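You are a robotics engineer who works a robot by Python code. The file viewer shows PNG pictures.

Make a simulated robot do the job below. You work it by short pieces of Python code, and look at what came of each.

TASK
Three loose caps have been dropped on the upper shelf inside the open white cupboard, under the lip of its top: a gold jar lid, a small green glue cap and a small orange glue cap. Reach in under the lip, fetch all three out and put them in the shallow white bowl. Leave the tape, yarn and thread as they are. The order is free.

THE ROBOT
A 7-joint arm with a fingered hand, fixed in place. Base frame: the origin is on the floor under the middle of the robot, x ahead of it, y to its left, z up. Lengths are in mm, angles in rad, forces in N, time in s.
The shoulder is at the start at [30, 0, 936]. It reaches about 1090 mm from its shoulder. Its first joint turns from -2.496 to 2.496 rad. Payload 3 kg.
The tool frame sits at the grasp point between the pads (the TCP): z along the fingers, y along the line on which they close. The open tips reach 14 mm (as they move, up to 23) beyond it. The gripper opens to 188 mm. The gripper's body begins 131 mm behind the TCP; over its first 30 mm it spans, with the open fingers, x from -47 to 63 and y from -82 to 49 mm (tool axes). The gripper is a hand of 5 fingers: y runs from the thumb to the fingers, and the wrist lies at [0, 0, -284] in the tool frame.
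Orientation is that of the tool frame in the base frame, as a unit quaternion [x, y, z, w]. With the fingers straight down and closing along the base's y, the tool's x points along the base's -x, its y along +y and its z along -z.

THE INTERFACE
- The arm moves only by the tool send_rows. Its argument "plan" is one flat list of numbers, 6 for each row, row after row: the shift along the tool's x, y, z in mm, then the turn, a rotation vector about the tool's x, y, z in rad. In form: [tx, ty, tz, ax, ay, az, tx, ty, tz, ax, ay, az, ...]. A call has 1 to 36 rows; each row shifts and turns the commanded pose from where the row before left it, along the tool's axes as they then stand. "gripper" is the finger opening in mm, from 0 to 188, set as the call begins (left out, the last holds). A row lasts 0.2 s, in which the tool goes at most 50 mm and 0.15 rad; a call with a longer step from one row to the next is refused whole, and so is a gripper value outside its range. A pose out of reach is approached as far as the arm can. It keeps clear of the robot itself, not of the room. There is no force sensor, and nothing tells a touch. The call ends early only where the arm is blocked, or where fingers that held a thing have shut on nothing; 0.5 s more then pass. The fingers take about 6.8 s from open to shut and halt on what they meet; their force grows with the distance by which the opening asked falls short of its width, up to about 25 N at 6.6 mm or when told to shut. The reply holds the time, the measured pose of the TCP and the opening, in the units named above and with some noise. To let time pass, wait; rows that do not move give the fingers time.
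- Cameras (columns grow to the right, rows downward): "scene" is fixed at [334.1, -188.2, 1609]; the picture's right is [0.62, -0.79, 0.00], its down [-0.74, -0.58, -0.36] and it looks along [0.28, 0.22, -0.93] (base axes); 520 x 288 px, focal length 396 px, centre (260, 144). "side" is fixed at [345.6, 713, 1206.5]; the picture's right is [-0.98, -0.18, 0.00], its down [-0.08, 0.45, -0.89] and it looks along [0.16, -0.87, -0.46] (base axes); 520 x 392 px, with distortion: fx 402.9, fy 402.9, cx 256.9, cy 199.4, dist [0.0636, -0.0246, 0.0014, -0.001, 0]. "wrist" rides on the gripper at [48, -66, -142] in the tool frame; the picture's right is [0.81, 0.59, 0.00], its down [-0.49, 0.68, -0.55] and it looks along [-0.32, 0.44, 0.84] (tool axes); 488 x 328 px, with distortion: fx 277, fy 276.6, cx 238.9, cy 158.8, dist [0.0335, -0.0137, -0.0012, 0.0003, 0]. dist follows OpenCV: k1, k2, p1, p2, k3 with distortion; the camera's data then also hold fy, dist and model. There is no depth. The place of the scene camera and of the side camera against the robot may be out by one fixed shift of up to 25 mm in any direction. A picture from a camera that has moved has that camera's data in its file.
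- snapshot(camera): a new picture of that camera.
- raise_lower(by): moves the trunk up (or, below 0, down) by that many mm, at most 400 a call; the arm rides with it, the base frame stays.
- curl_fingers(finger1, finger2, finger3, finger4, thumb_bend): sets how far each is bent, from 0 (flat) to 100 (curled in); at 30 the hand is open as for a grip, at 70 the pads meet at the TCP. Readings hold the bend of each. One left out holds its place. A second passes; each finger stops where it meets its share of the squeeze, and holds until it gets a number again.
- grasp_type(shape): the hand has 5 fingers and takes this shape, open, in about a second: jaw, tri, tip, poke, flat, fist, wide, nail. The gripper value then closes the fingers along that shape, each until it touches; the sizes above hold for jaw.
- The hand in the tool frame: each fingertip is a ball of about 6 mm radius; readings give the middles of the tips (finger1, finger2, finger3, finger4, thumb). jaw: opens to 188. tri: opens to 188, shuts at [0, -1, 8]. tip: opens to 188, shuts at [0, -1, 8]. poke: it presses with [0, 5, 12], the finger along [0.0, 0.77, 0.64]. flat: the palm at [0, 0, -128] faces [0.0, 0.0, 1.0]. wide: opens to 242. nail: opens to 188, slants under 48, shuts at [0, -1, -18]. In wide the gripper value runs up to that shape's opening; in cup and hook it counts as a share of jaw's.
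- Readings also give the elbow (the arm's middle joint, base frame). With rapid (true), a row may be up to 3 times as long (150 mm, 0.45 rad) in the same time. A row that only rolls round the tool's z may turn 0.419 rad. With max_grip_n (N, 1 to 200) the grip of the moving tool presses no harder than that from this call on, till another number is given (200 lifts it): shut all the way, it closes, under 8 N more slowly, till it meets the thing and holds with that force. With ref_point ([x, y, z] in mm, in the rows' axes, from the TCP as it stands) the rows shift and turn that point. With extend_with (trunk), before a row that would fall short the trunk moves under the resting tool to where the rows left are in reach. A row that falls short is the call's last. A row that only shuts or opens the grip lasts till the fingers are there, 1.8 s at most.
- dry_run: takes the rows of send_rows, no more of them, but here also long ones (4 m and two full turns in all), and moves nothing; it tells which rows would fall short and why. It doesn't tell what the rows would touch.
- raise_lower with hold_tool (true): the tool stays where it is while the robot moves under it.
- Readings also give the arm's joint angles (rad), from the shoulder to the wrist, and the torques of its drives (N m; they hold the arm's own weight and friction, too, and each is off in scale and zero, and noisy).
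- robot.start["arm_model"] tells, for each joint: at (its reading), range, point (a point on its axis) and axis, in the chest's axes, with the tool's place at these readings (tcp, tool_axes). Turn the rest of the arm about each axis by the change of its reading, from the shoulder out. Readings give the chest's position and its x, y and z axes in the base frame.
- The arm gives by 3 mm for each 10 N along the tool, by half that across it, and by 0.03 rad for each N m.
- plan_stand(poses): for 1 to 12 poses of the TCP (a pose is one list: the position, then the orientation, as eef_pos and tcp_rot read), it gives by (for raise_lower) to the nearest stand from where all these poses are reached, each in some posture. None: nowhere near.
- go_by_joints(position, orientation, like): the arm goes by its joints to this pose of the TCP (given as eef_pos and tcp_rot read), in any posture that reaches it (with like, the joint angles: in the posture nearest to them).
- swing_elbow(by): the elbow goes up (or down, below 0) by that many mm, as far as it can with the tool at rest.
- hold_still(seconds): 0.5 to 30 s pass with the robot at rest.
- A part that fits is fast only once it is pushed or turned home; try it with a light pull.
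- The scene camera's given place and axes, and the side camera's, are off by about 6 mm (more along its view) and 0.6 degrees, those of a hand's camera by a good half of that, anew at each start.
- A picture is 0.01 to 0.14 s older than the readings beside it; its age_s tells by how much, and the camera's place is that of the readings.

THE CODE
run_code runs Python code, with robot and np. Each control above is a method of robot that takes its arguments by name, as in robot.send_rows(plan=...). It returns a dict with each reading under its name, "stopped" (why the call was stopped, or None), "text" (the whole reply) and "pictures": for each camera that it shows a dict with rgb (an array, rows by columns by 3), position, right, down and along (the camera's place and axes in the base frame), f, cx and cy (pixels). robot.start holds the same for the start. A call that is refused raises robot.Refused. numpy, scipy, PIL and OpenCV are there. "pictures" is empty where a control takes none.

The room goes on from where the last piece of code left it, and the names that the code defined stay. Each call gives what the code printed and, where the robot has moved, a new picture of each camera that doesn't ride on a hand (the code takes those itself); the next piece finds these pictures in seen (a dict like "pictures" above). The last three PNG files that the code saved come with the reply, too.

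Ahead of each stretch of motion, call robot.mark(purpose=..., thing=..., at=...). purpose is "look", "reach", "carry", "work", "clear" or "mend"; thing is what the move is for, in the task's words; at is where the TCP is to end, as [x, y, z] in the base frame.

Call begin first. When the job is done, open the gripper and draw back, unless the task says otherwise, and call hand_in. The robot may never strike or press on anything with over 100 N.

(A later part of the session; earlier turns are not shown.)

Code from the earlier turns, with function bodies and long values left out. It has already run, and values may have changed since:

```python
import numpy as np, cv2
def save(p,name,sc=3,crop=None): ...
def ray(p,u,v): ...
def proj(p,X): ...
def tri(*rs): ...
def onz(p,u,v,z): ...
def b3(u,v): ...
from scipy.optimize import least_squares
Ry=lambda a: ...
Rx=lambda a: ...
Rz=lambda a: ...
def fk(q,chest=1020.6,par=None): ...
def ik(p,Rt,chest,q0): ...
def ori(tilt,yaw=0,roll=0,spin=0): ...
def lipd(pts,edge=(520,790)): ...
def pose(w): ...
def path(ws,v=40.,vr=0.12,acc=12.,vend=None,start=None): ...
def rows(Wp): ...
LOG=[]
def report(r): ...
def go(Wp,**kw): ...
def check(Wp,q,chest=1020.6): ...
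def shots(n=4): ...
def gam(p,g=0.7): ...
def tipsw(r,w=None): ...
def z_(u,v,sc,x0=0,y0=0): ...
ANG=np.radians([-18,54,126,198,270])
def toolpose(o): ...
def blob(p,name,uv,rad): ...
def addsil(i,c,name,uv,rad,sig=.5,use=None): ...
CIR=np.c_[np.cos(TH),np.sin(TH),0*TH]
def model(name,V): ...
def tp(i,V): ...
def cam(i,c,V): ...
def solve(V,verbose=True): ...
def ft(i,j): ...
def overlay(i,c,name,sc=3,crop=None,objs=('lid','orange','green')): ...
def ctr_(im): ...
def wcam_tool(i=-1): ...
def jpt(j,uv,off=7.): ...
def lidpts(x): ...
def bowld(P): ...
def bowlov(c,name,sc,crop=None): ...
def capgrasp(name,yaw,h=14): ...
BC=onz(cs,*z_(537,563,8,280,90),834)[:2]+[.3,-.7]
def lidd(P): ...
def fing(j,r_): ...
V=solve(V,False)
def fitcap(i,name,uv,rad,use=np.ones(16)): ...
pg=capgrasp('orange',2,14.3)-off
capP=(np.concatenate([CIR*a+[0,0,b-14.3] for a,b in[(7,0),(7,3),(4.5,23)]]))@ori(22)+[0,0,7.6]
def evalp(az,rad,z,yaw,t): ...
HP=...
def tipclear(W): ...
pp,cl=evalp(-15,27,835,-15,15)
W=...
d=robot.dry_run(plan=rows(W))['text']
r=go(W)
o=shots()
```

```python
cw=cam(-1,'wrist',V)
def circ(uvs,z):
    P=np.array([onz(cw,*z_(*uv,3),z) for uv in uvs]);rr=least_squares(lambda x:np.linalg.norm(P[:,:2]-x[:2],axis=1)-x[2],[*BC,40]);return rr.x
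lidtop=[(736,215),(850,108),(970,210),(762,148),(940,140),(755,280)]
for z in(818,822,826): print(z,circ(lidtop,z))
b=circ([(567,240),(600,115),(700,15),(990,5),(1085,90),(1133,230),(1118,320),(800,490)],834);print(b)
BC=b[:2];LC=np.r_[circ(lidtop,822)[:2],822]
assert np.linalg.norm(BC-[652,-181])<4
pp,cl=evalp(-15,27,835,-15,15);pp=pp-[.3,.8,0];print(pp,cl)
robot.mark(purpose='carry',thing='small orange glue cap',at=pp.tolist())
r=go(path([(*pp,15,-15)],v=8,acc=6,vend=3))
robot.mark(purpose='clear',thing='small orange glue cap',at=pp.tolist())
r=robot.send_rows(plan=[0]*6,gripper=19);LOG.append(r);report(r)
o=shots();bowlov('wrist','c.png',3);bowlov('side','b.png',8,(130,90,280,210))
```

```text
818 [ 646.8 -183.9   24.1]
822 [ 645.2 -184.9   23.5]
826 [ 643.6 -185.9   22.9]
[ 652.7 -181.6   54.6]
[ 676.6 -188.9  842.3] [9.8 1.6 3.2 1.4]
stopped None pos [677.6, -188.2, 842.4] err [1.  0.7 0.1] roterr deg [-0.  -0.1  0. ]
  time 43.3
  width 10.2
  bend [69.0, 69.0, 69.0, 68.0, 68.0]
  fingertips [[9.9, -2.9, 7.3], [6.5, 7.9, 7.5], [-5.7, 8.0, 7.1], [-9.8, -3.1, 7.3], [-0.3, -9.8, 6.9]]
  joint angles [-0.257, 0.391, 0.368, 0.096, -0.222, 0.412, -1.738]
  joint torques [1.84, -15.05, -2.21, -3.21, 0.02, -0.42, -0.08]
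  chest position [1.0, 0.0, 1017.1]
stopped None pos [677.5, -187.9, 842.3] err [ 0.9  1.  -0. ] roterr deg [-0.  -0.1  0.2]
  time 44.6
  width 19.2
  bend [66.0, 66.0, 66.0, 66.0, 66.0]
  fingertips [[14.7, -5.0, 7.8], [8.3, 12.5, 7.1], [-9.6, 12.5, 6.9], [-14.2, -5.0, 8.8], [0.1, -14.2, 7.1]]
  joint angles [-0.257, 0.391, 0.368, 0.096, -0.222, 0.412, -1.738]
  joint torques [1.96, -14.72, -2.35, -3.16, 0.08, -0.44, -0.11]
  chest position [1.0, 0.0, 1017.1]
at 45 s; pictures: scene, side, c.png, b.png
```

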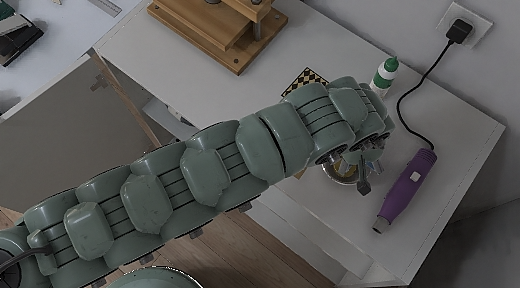

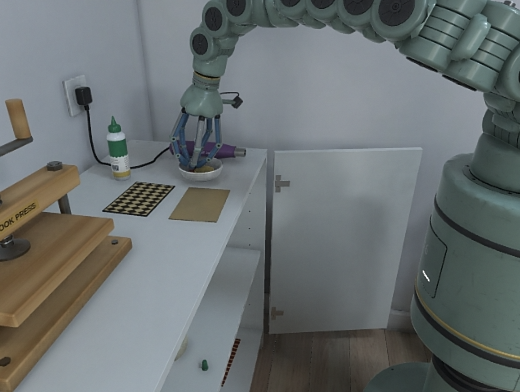

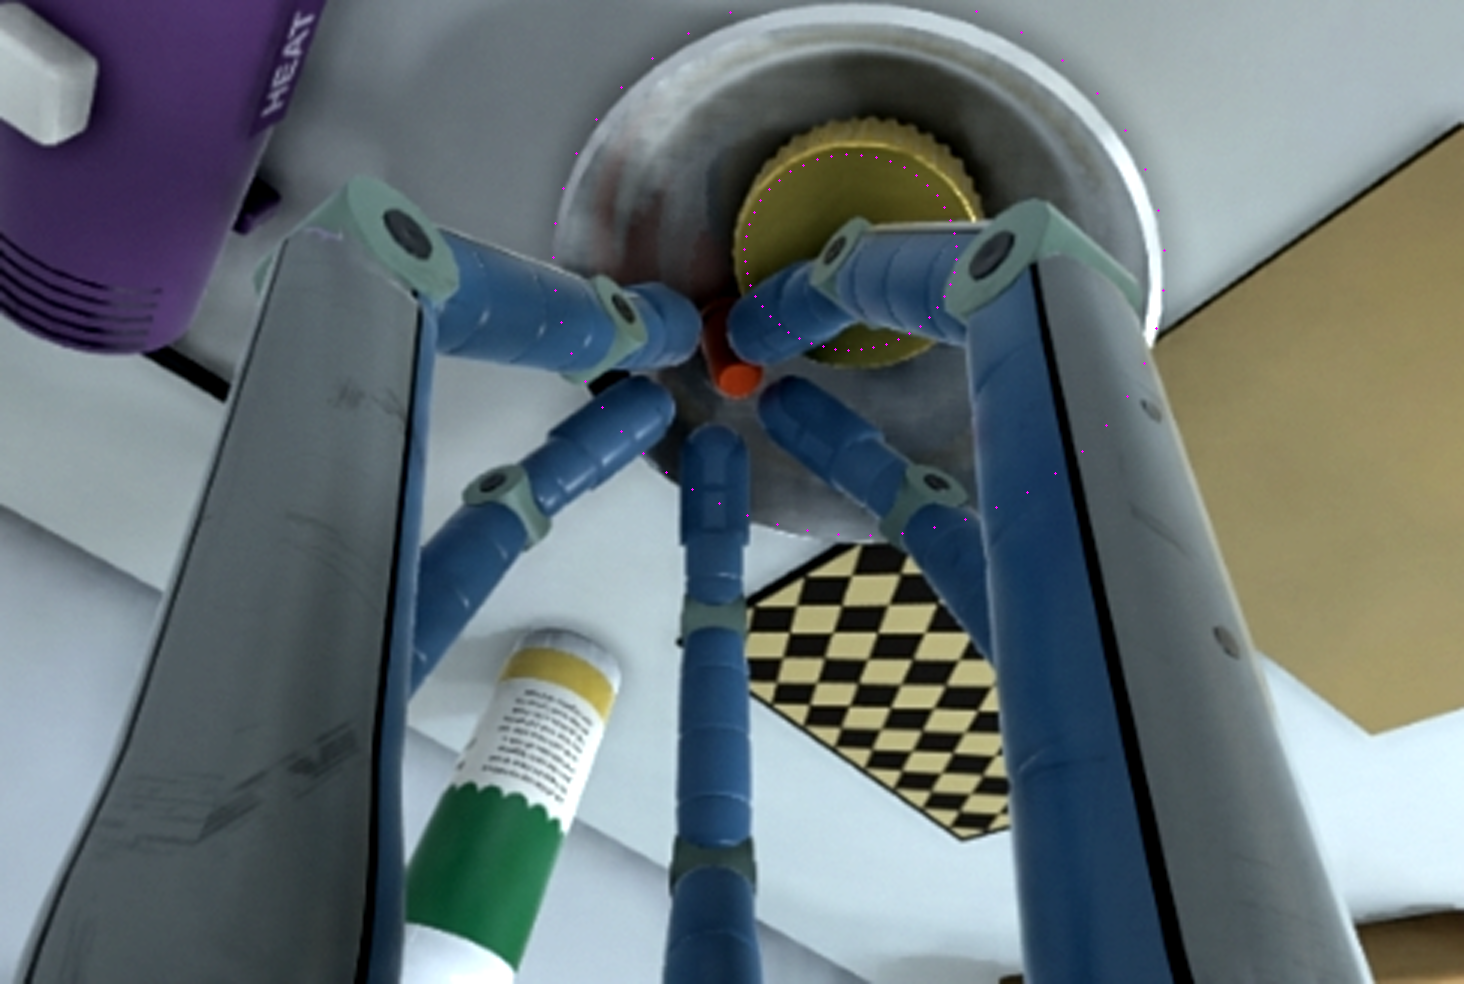

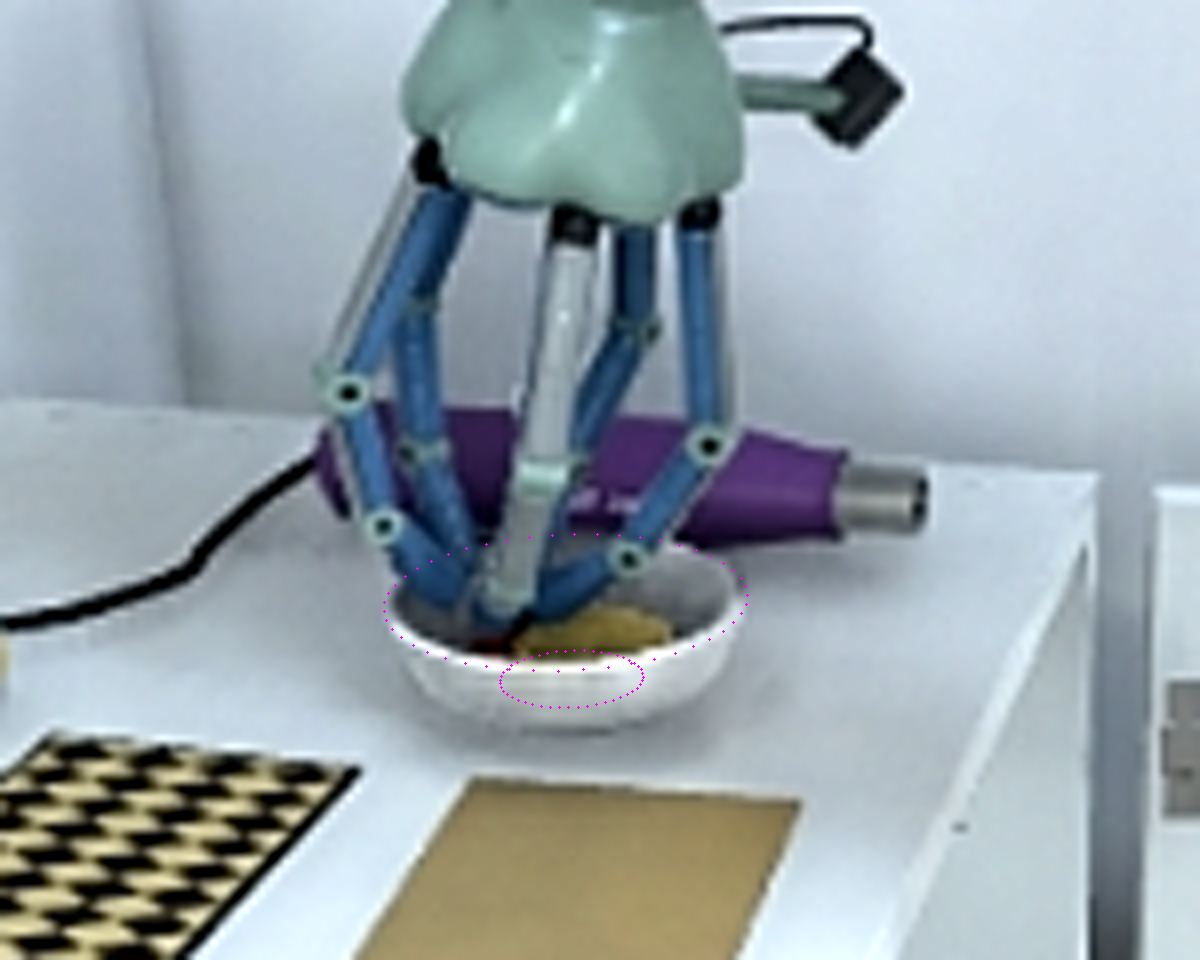

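```python
pg=capgrasp('green',7,14.3)-[.1,.3,.2];pre=pg+[-9,-1,26];print(pg)
W=path([(pp[0]-3,pp[1]+1,862,15,-15),(650,-172,882,15,-14),(580,-125,888,15,-10),(482,-50,866,15,-5),(438,10,800,15,0),(445,50,700,17,4),(494,72,590,21.5,7),(*pre,24,7)],v=40,acc=10,vend=8)
print(len(W),tipclear(W));d=robot.dry_run(plan=rows(W))['text'];print(d)
assert tipclear(W)>18 and 'every row is in reach' in d
robot.mark(purpose='reach',thing='small green glue cap',at=pg.tolist())
r=go(W)
o=shots();overlay(-1,'wrist','c.png',objs=('green',));overlay(-1,'side','b.png',6,(160,180,320,390),objs=('green',));bowlov('scene','a.png',8,(280,90,420,230))
print(lipd(fk(r['joint angles'],r['chest position'][2])[0]))
```

```text
[575.9  82.  471.6]
24 21.936750421149554
every row is in reach
fingertips at the last pose, as now bent (base frame): [[558.0, 76.0, 484.0], [561.0, 94.0, 486.0], [577.0, 95.0, 495.0], [585.0, 79.0, 496.0], [572.0, 67.0, 491.0]]
stopped None pos [568.2, 81.4, 497.2] err [ 1.3  0.4 -0.4] roterr deg [ 0.  -0.1  0. ]
  time 49.7
  width 19.1
  bend [66.0, 66.0, 66.0, 66.0, 66.0]
  fingertips [[14.7, -5.0, 7.8], [8.3, 12.5, 7.1], [-8.9, 12.7, 7.9], [-14.2, -5.0, 8.8], [0.1, -14.2, 7.1]]
  joint angles [0.175, 0.52, -0.286, 0.363, 0.375, -0.099, -1.676]
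  joint torques [1.71, -13.05, 0.63, -0.73, 0.06, -0.6, -0.09]
  chest position [-0.9, -0.8, 1018.8]
69.28886044285296
at 50 s; pictures: scene, side, c.png, b.png, a.png
```

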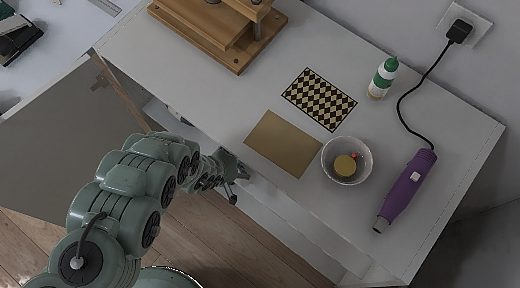

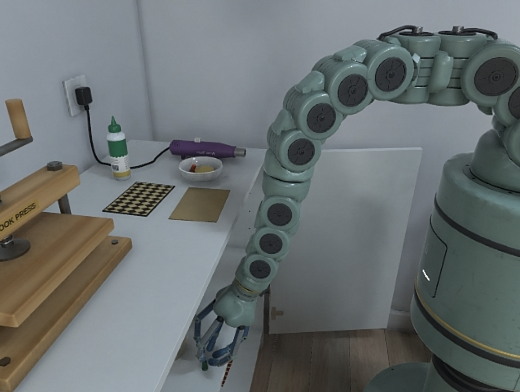

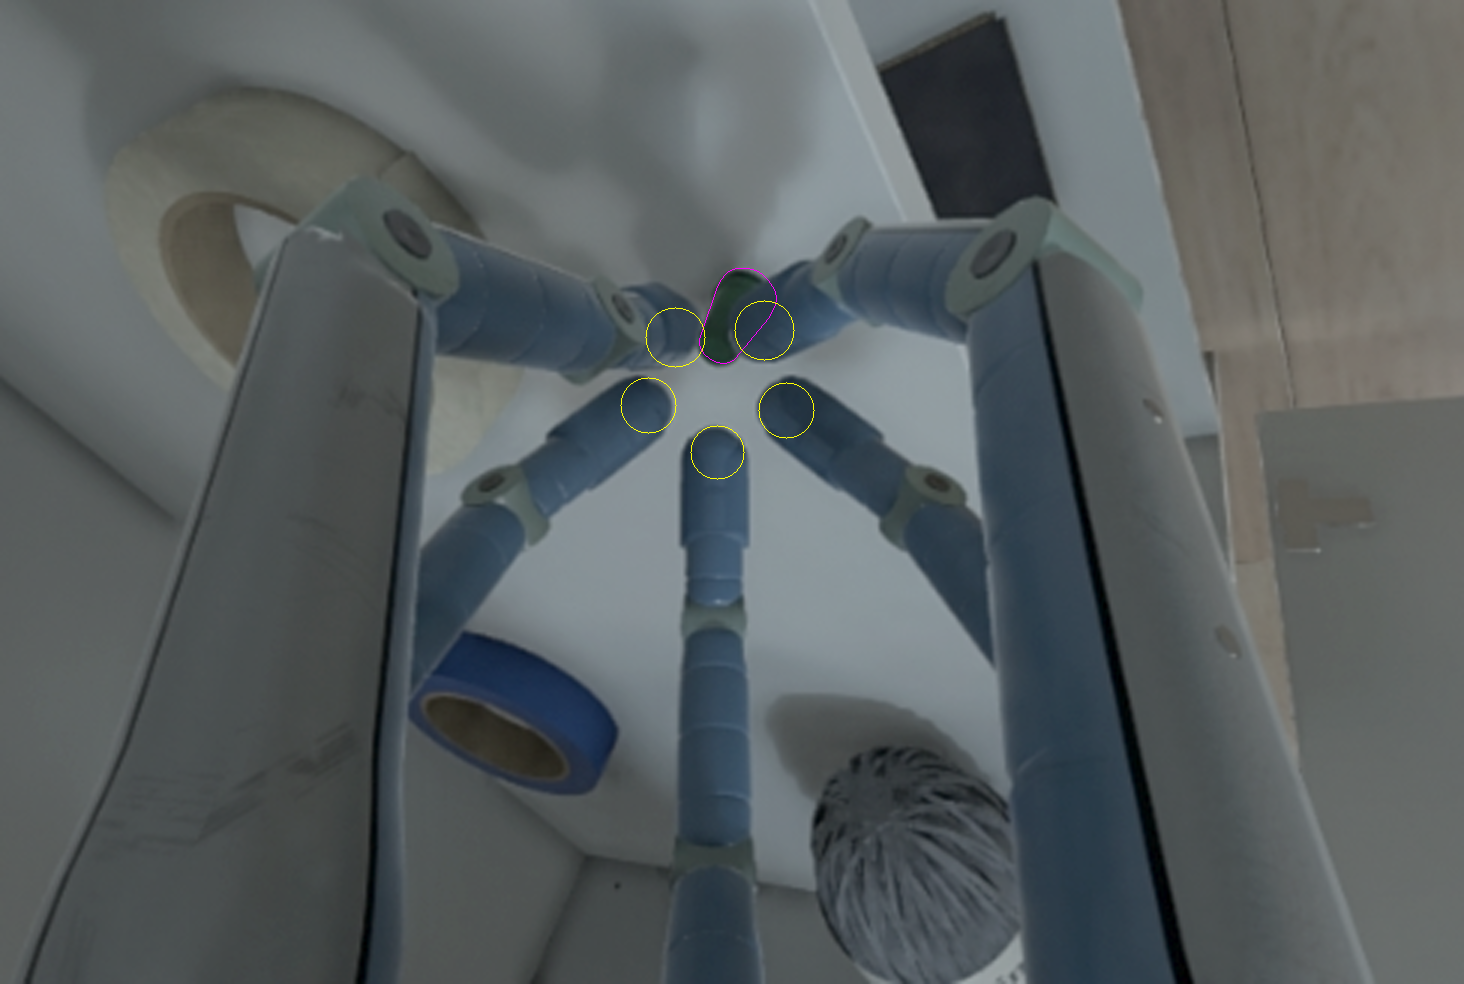

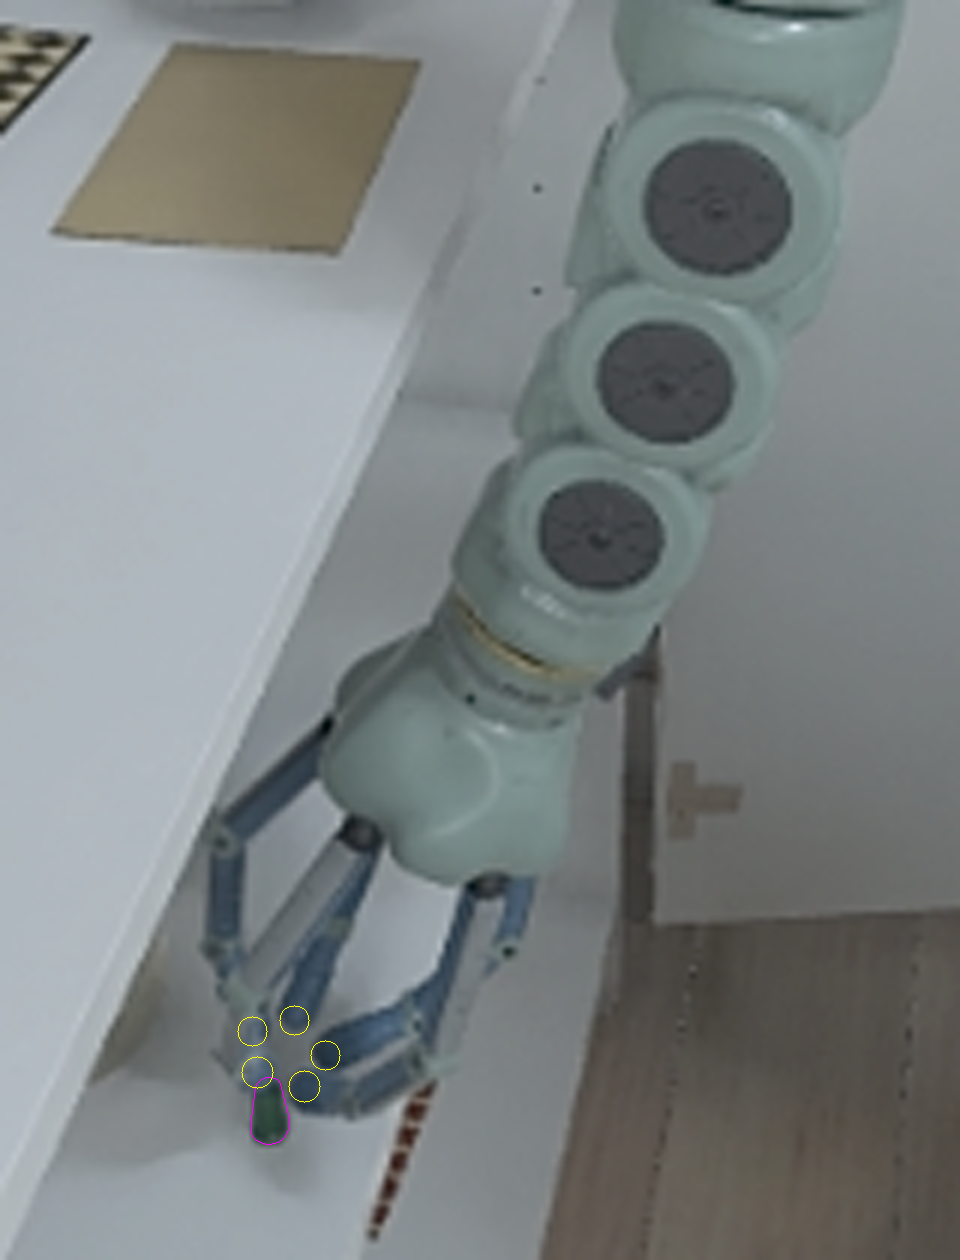

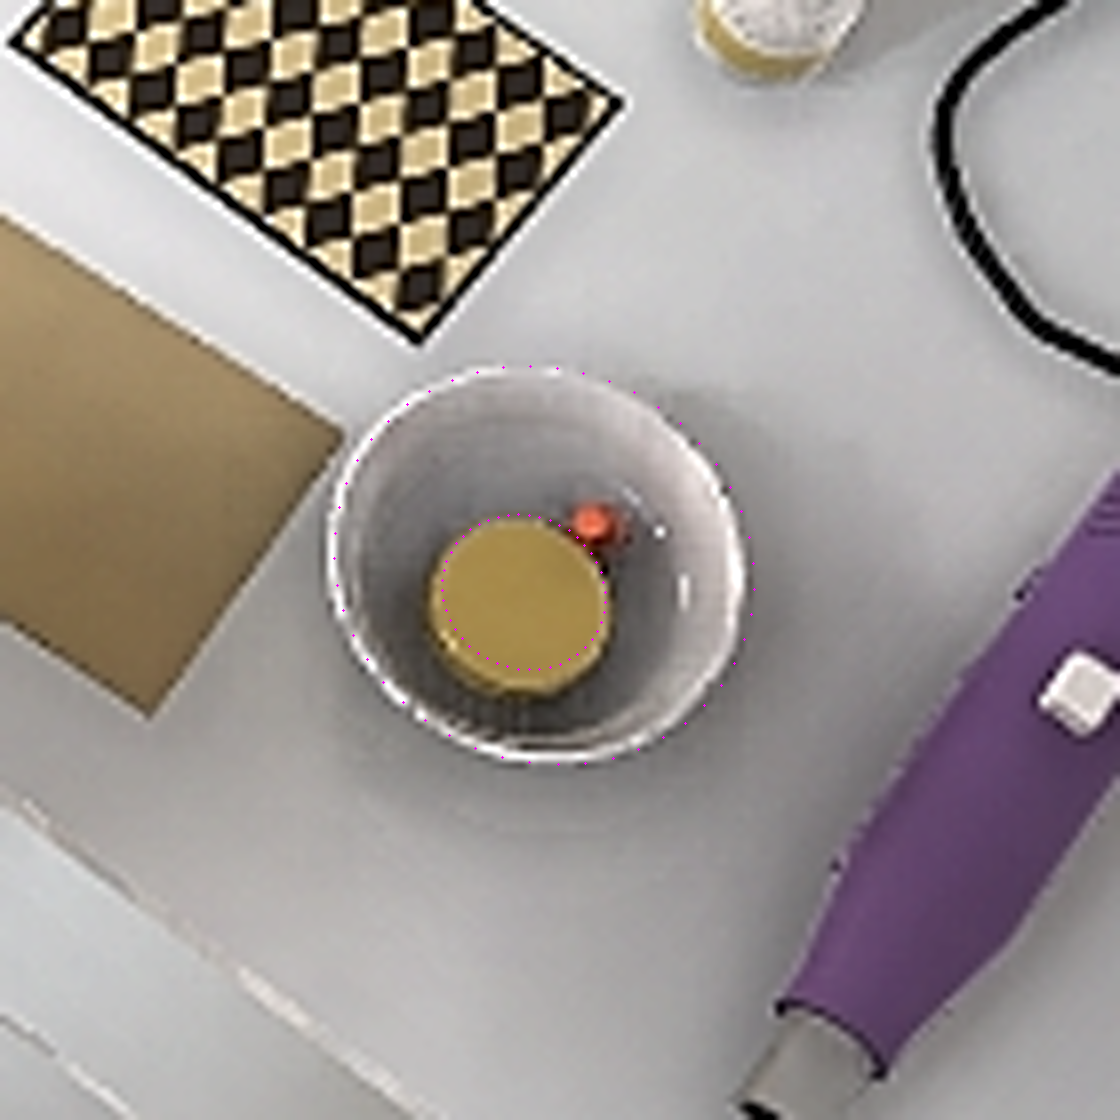

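```python
pg=capgrasp('green',7,14.3)-[.7,.3,0]
robot.mark(purpose='reach',thing='small green glue cap',at=pg.tolist())
r=go(path([(pg[0]-2,pg[1],pg[2]+12,24,7),(*pg,24,7)],v=8,acc=5,vend=2.5),gripper=26)
o=shots();overlay(-1,'wrist','c.png',8,(170,50,320,190),objs=('green',));overlay(-1,'side','b.png',12,(170,310,260,392),objs=('green',))
print(tipsw(r))
```

```text
stopped None pos [575.7, 83.4, 470.5] err [ 0.4  1.4 -1.3] roterr deg [ 0.   0.2 -0.1]
  time 51.1
  width 25.3
  bend [65.0, 65.0, 64.0, 65.0, 64.0]
  fingertips [[17.7, -5.9, 7.7], [10.7, 14.8, 7.8], [-10.3, 15.7, 8.0], [-18.5, -5.9, 8.3], [0.6, -19.8, 7.3]]
  joint angles [0.103, 0.553, -0.204, 0.335, 0.382, -0.096, -1.785]
  joint torques [2.33, -13.81, 0.11, -0.29, -0.08, -0.49, -0.14]
  chest position [-0.9, -0.8, 1018.8]
[[563.4  76.  456.3]
 [567.3  97.3 459.1]
 [586.4 100.5 467.4]
 [596.5  80.  470.4]
 [580.5  64.  463.6]]
at 51 s; pictures: scene, side, c.png, b.png
```

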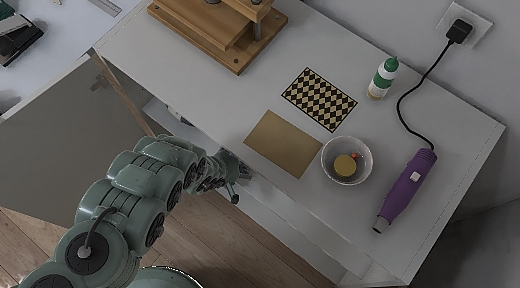

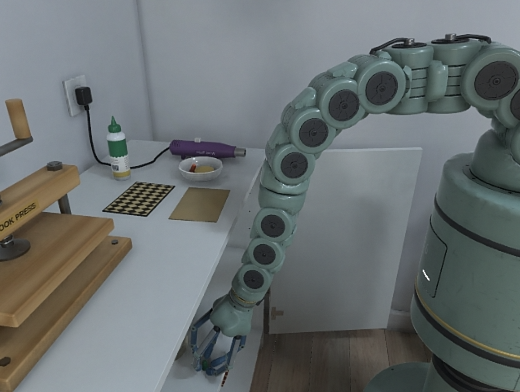

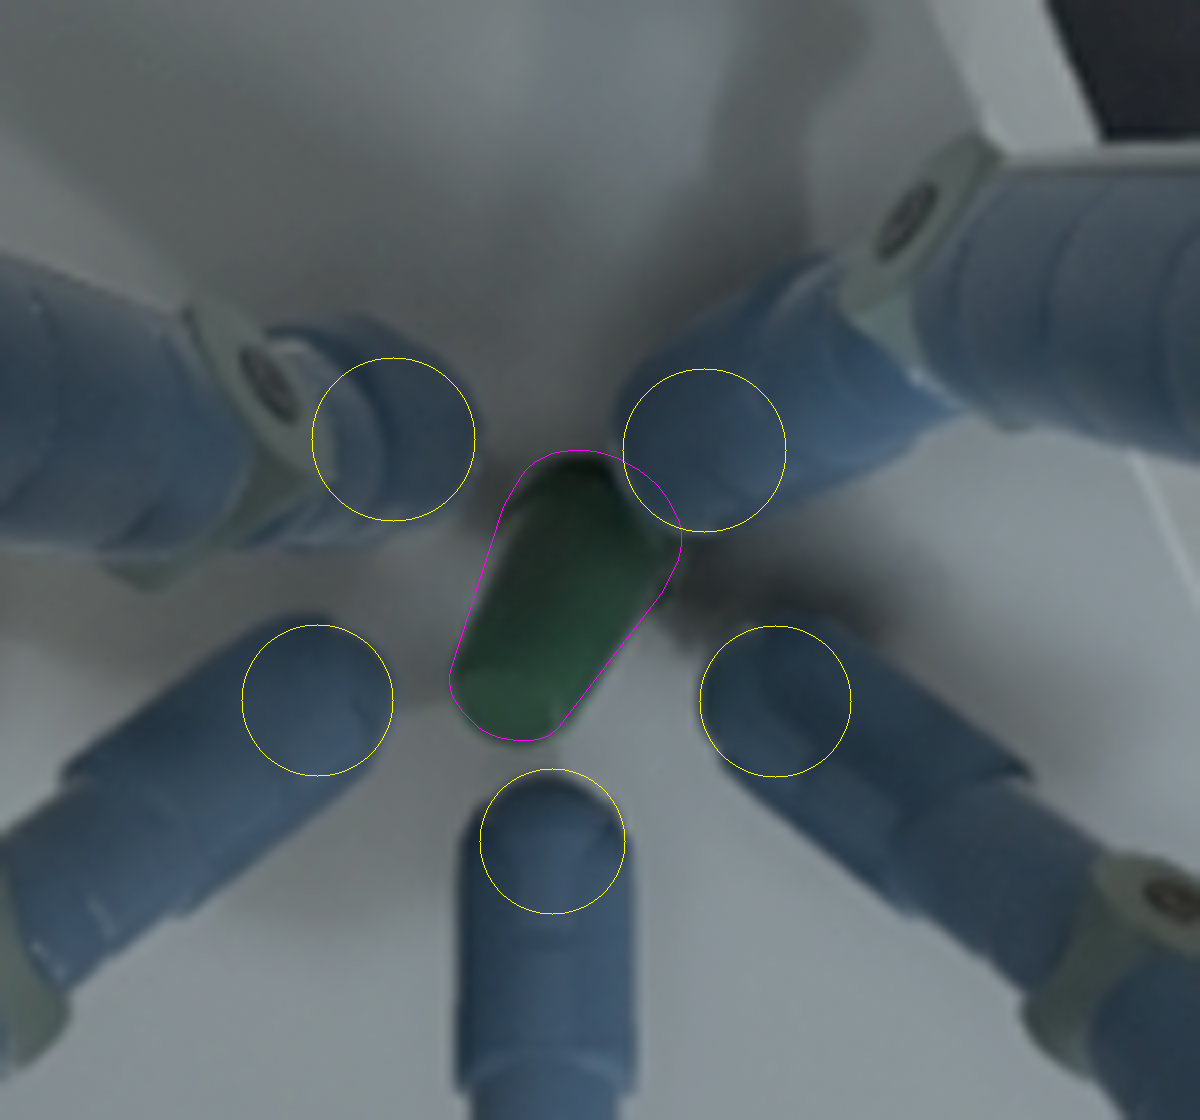

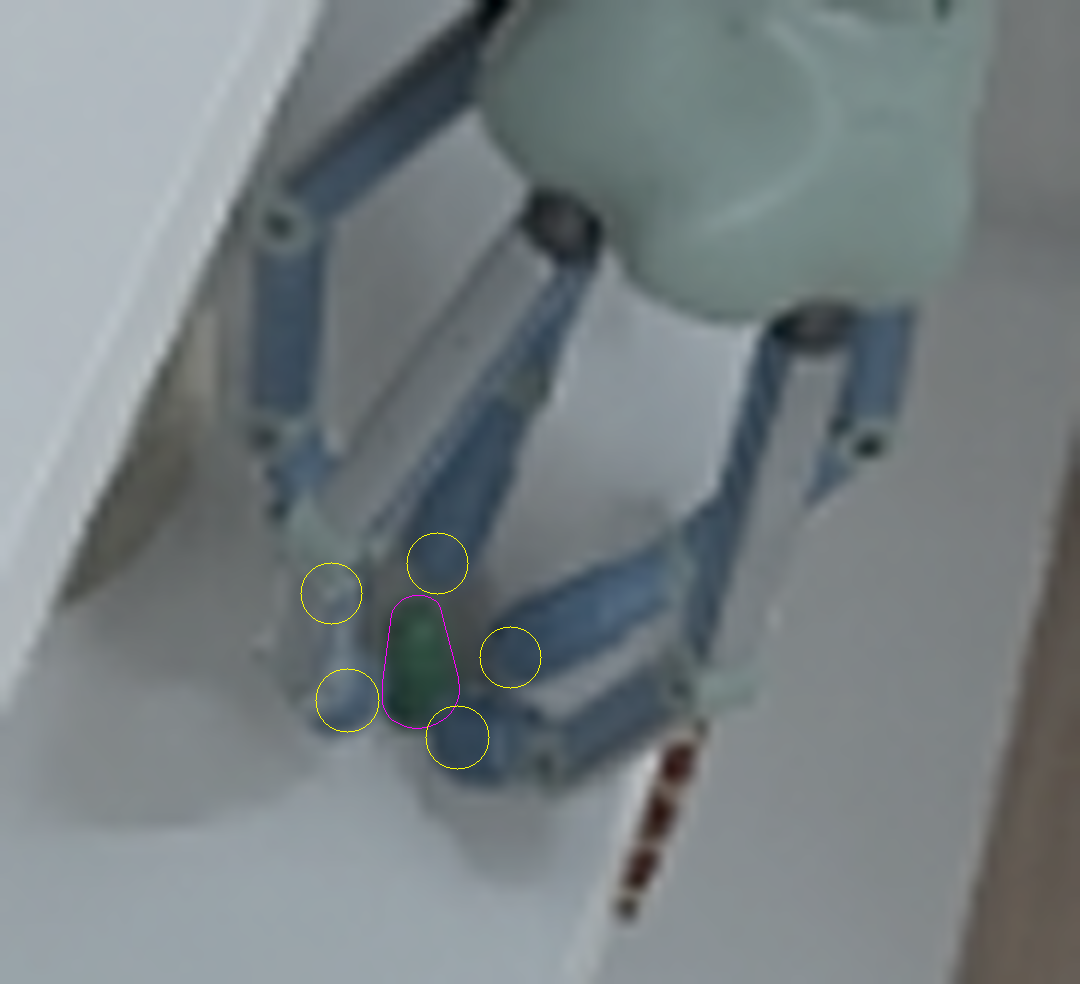

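```python
r=robot.send_rows(plan=[0]*6,gripper=4,max_grip_n=6);LOG.append(r);report(r)
o=shots();save(gam(o['wrist']),'a.png',6,(170,50,320,190))
if 7.5<r['width']<12.5:
    robot.mark(purpose='carry',thing='small green glue cap',at=(pg+[-3,0,14]).tolist())
    r=go(path([(pg[0]-3,pg[1],pg[2]+14,24,7)],v=6,acc=3,vend=5))
    o=shots();overlay(-1,'wrist','c.png',6,(170,50,320,190),objs=('green',));save(gam(o['side']),'b.png',12,(170,310,260,392))
OC=onz(cam(-1,'scene',V),*z_(591,520,8,280,90),831)+[1.5,-1,0];print('orange top',OC)
for az,yaw in[(45,0),(55,0),(65,0),(55,-15),(65,-15),(75,-15)]:
    for rad in(26,):
        for z in(835,836):
            p,cl=evalp(az,rad,z,yaw,15);F=np.concatenate([fing(j,15) for j in range(5)])@ori(15,yaw).T+p
            print(az,yaw,rad,z,p,cl,round(np.linalg.norm(F-OC,axis=1).min()-11,1))
```

```text
stopped None pos [575.7, 83.4, 470.8] err [ 0.4  1.4 -1. ] roterr deg [-0.1  0.1 -0.1]
  time 52.4
  width 9.8
  bend [68.0, 68.0, 69.0, 68.0, 67.0]
  fingertips [[10.1, -3.0, 7.0], [6.0, 8.1, 8.1], [-6.3, 8.2, 7.0], [-9.5, -3.0, 8.4], [0.6, -9.7, 6.9]]
  joint angles [0.103, 0.553, -0.206, 0.337, 0.382, -0.096, -1.785]
  joint torques [1.89, -13.18, 0.42, -0.38, -0.03, -0.62, -0.13]
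  chest position [-0.9, -0.8, 1018.8]
stopped None pos [573.1, 81.9, 484.9] err [ 0.8 -0.1 -0.9] roterr deg [-0.1  0.1 -0.1]
  time 53.7
  width 9.7
  bend [68.0, 68.0, 69.0, 68.0, 67.0]
  fingertips [[10.1, -3.0, 7.0], [6.0, 8.1, 8.1], [-6.3, 8.2, 7.0], [-9.5, -3.0, 8.4], [0.6, -9.7, 6.9]]
  joint angles [0.131, 0.536, -0.239, 0.351, 0.377, -0.098, -1.735]
  joint torques [2.51, -12.46, 0.51, -0.78, -0.03, -0.53, -0.1]
  chest position [-0.9, -0.8, 1018.8]
orange top [ 672.4 -186.1  831. ]
45 0 26 835 [ 669.1 -163.2  842.3] [10.3  2.   2.6  1.4] -2.5
45 0 26 836 [ 669.1 -163.2  843.3] [11.1  2.   3.2  2.4] -1.8
55 0 26 835 [ 665.6 -160.3  842.3] [10.2  1.7  2.4  1.4] 0.8
55 0 26 836 [ 665.6 -160.3  843.3] [11.   1.7  3.   2.4] 1.3
65 0 26 835 [ 661.7 -158.   842.3] [10.2  1.2  2.5  1.4] 4.5
65 0 26 836 [ 661.7 -158.   843.3] [11.   1.2  3.1  2.4] 4.9
55 -15 26 835 [ 665.7 -159.8  842.3] [10.1  2.1  1.8  1.6] 3.7
55 -15 26 836 [ 665.7 -159.8  843.3] [10.9  2.1  2.5  2.6] 3.9
65 -15 26 835 [ 661.8 -157.5  842.3] [10.1  1.6  0.4  1.9] 7.8
65 -15 26 836 [ 661.8 -157.5  843.3] [10.9  1.6  1.2  2.8] 8.0
75 -15 26 835 [ 657.5 -155.9  842.3] [10.   1.  -0.6  2.4] 11.8
75 -15 26 836 [ 657.5 -155.9  843.3] [10.8  1.   0.   3.3] 12.1
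at 54 s; pictures: scene, side, a.png, c.png, b.png
```

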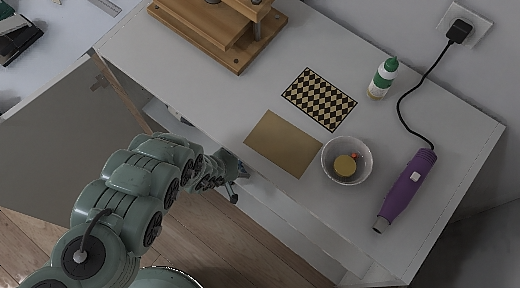

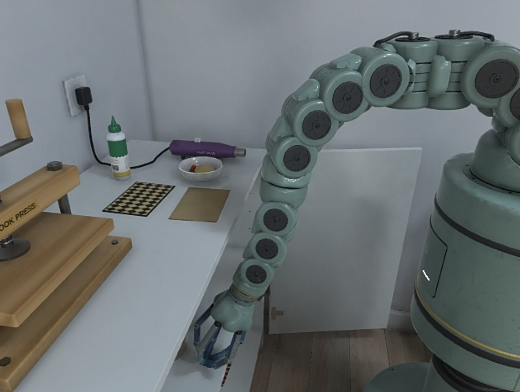

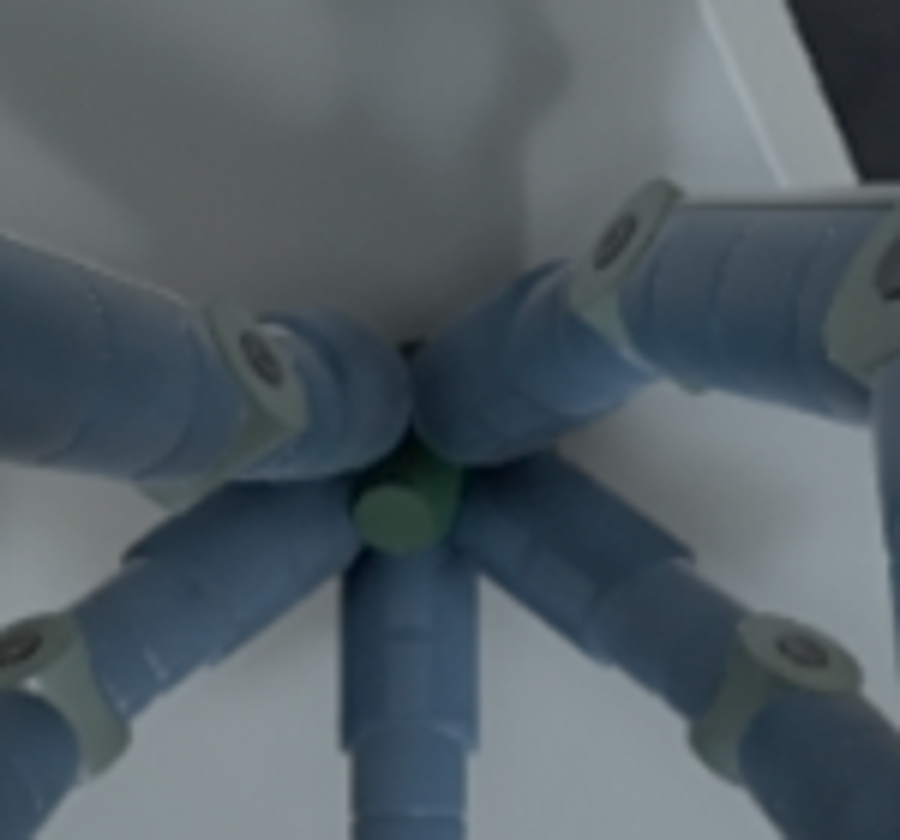

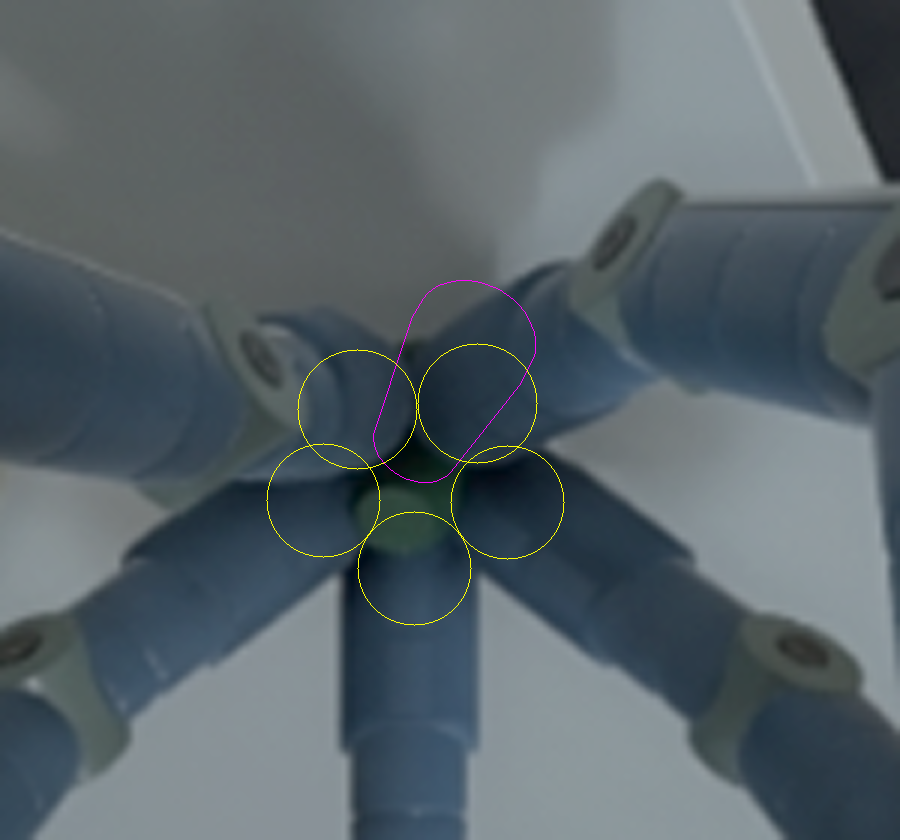

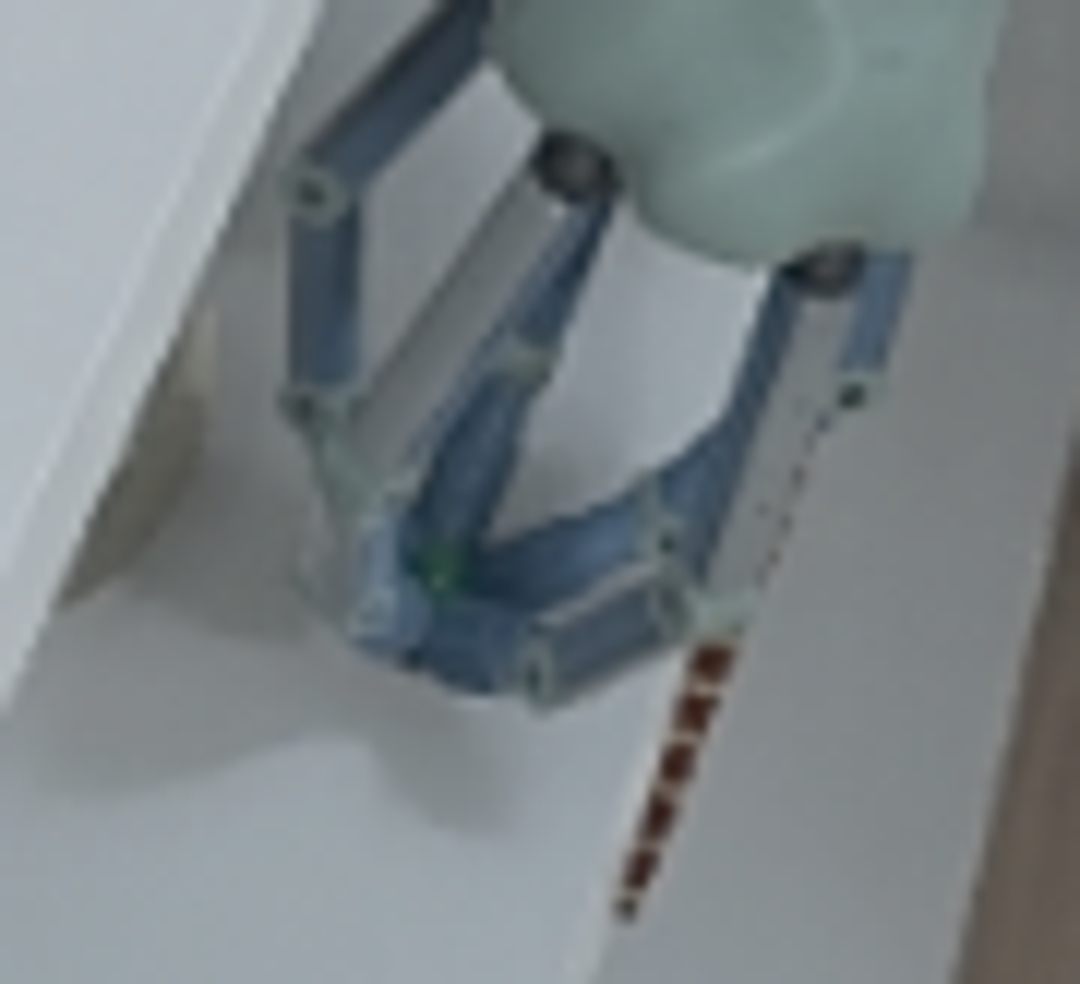

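```python
pp,cl=evalp(55,26,836,-15,15);pp=pp-[.6,.9,0];print(pp,cl)
W=path([(553,78,510,24,7),(492,60,590,21,4),(445,25,700,17,0),(438,-20,800,15,-5),(482,-70,865,15,-10),(585,-128,884,15,-14),(pp[0]-12,pp[1]+4,874,15,-15),(pp[0]-1,pp[1],857,15,-15),(*pp,15,-15)],v=36,acc=8,vend=4)
print(len(W),tipclear(W));d=robot.dry_run(plan=rows(W))['text'];print(d)
assert tipclear(W)>18 and 'every row is in reach' in d
robot.mark(purpose='carry',thing='small green glue cap',at=pp.tolist())
r=go(W)
o=shots();bowlov('wrist','c.png',3);bowlov('side','b.png',8,(130,90,280,210))
```

```text
[ 665.1 -160.7  843.3] [10.9  2.1  2.5  2.6]
27 22.936750421149668
every row is in reach
fingertips at the last pose, as now bent (base frame): [[657.0, -161.0, 833.0], [664.0, -152.0, 833.0], [675.0, -154.0, 837.0], [675.0, -166.0, 837.0], [665.0, -170.0, 836.0]]
stopped None pos [666.8, -159.3, 842.5] err [ 1.7  1.4 -0.8] roterr deg [-0.  -0.1  0. ]
  time 59.3
  width 10.4
  bend [68.0, 69.0, 69.0, 68.0, 67.0]
  fingertips [[10.1, -3.0, 7.0], [6.3, 8.4, 7.2], [-6.3, 8.2, 7.0], [-9.5, -3.0, 8.4], [0.6, -9.7, 6.9]]
  joint angles [-0.293, 0.347, 0.379, 0.15, -0.342, 0.374, -1.639]
  joint torques [2.08, -14.3, -2.91, -2.87, -0.05, -0.42, -0.07]
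  chest position [-0.4, 0.2, 1018.4]
at 59 s; pictures: scene, side, c.png, b.png
```

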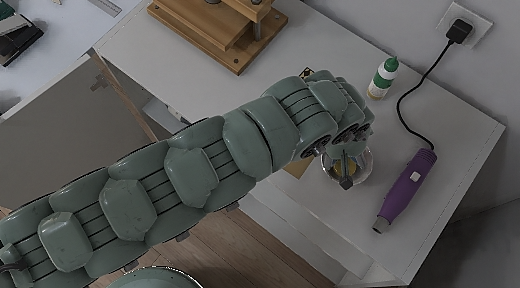

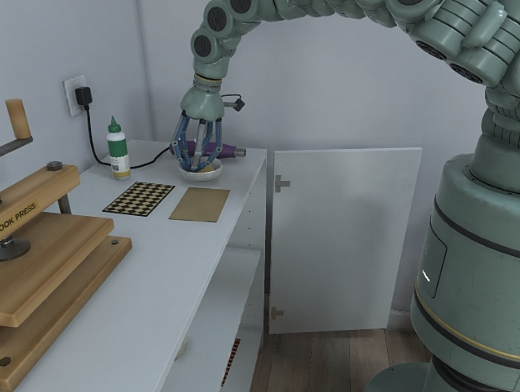

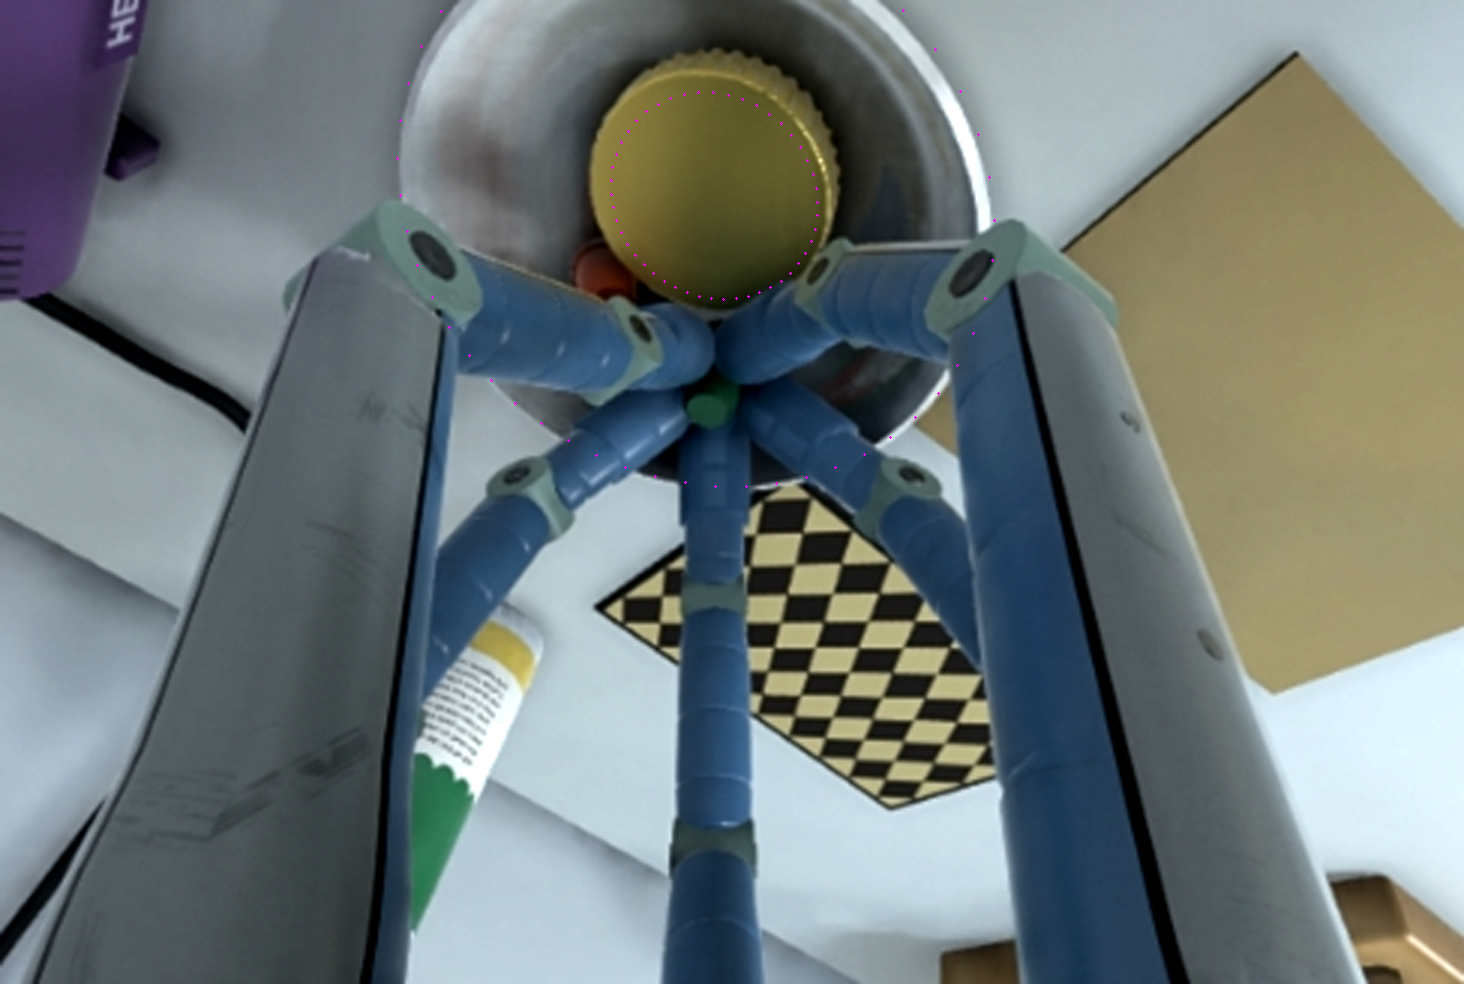

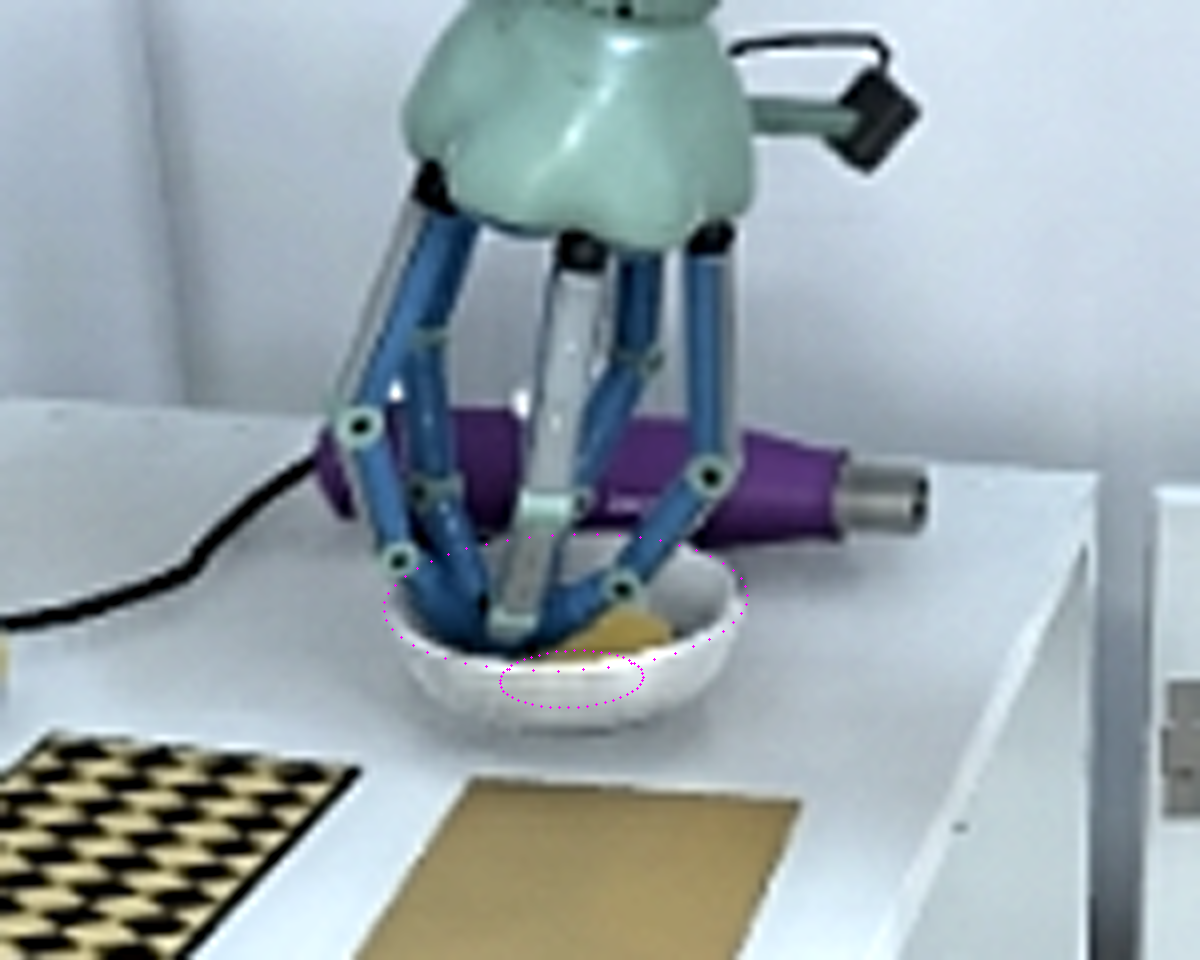

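```python
robot.mark(purpose='clear',thing='small green glue cap',at=pp.tolist())
r=robot.send_rows(plan=[0]*6,gripper=17);LOG.append(r);report(r)
o=shots();bowlov('wrist','c.png',3)
```

```text
stopped None pos [666.6, -159.2, 842.4] err [ 1.5  1.5 -0.9] roterr deg [-0.  -0.1  0.2]
  time 60.4
  width 16.7
  bend [67.0, 67.0, 67.0, 66.0, 66.0]
  fingertips [[12.7, -3.9, 6.7], [8.1, 10.7, 7.7], [-8.0, 11.2, 7.8], [-14.3, -5.8, 7.4], [-0.8, -14.3, 7.1]]
  joint angles [-0.293, 0.347, 0.379, 0.15, -0.342, 0.374, -1.639]
  joint torques [2.08, -14.42, -2.93, -2.94, 0.02, -0.43, -0.11]
  chest position [-0.4, 0.2, 1018.3]
at 60 s; pictures: scene, side, c.png
```

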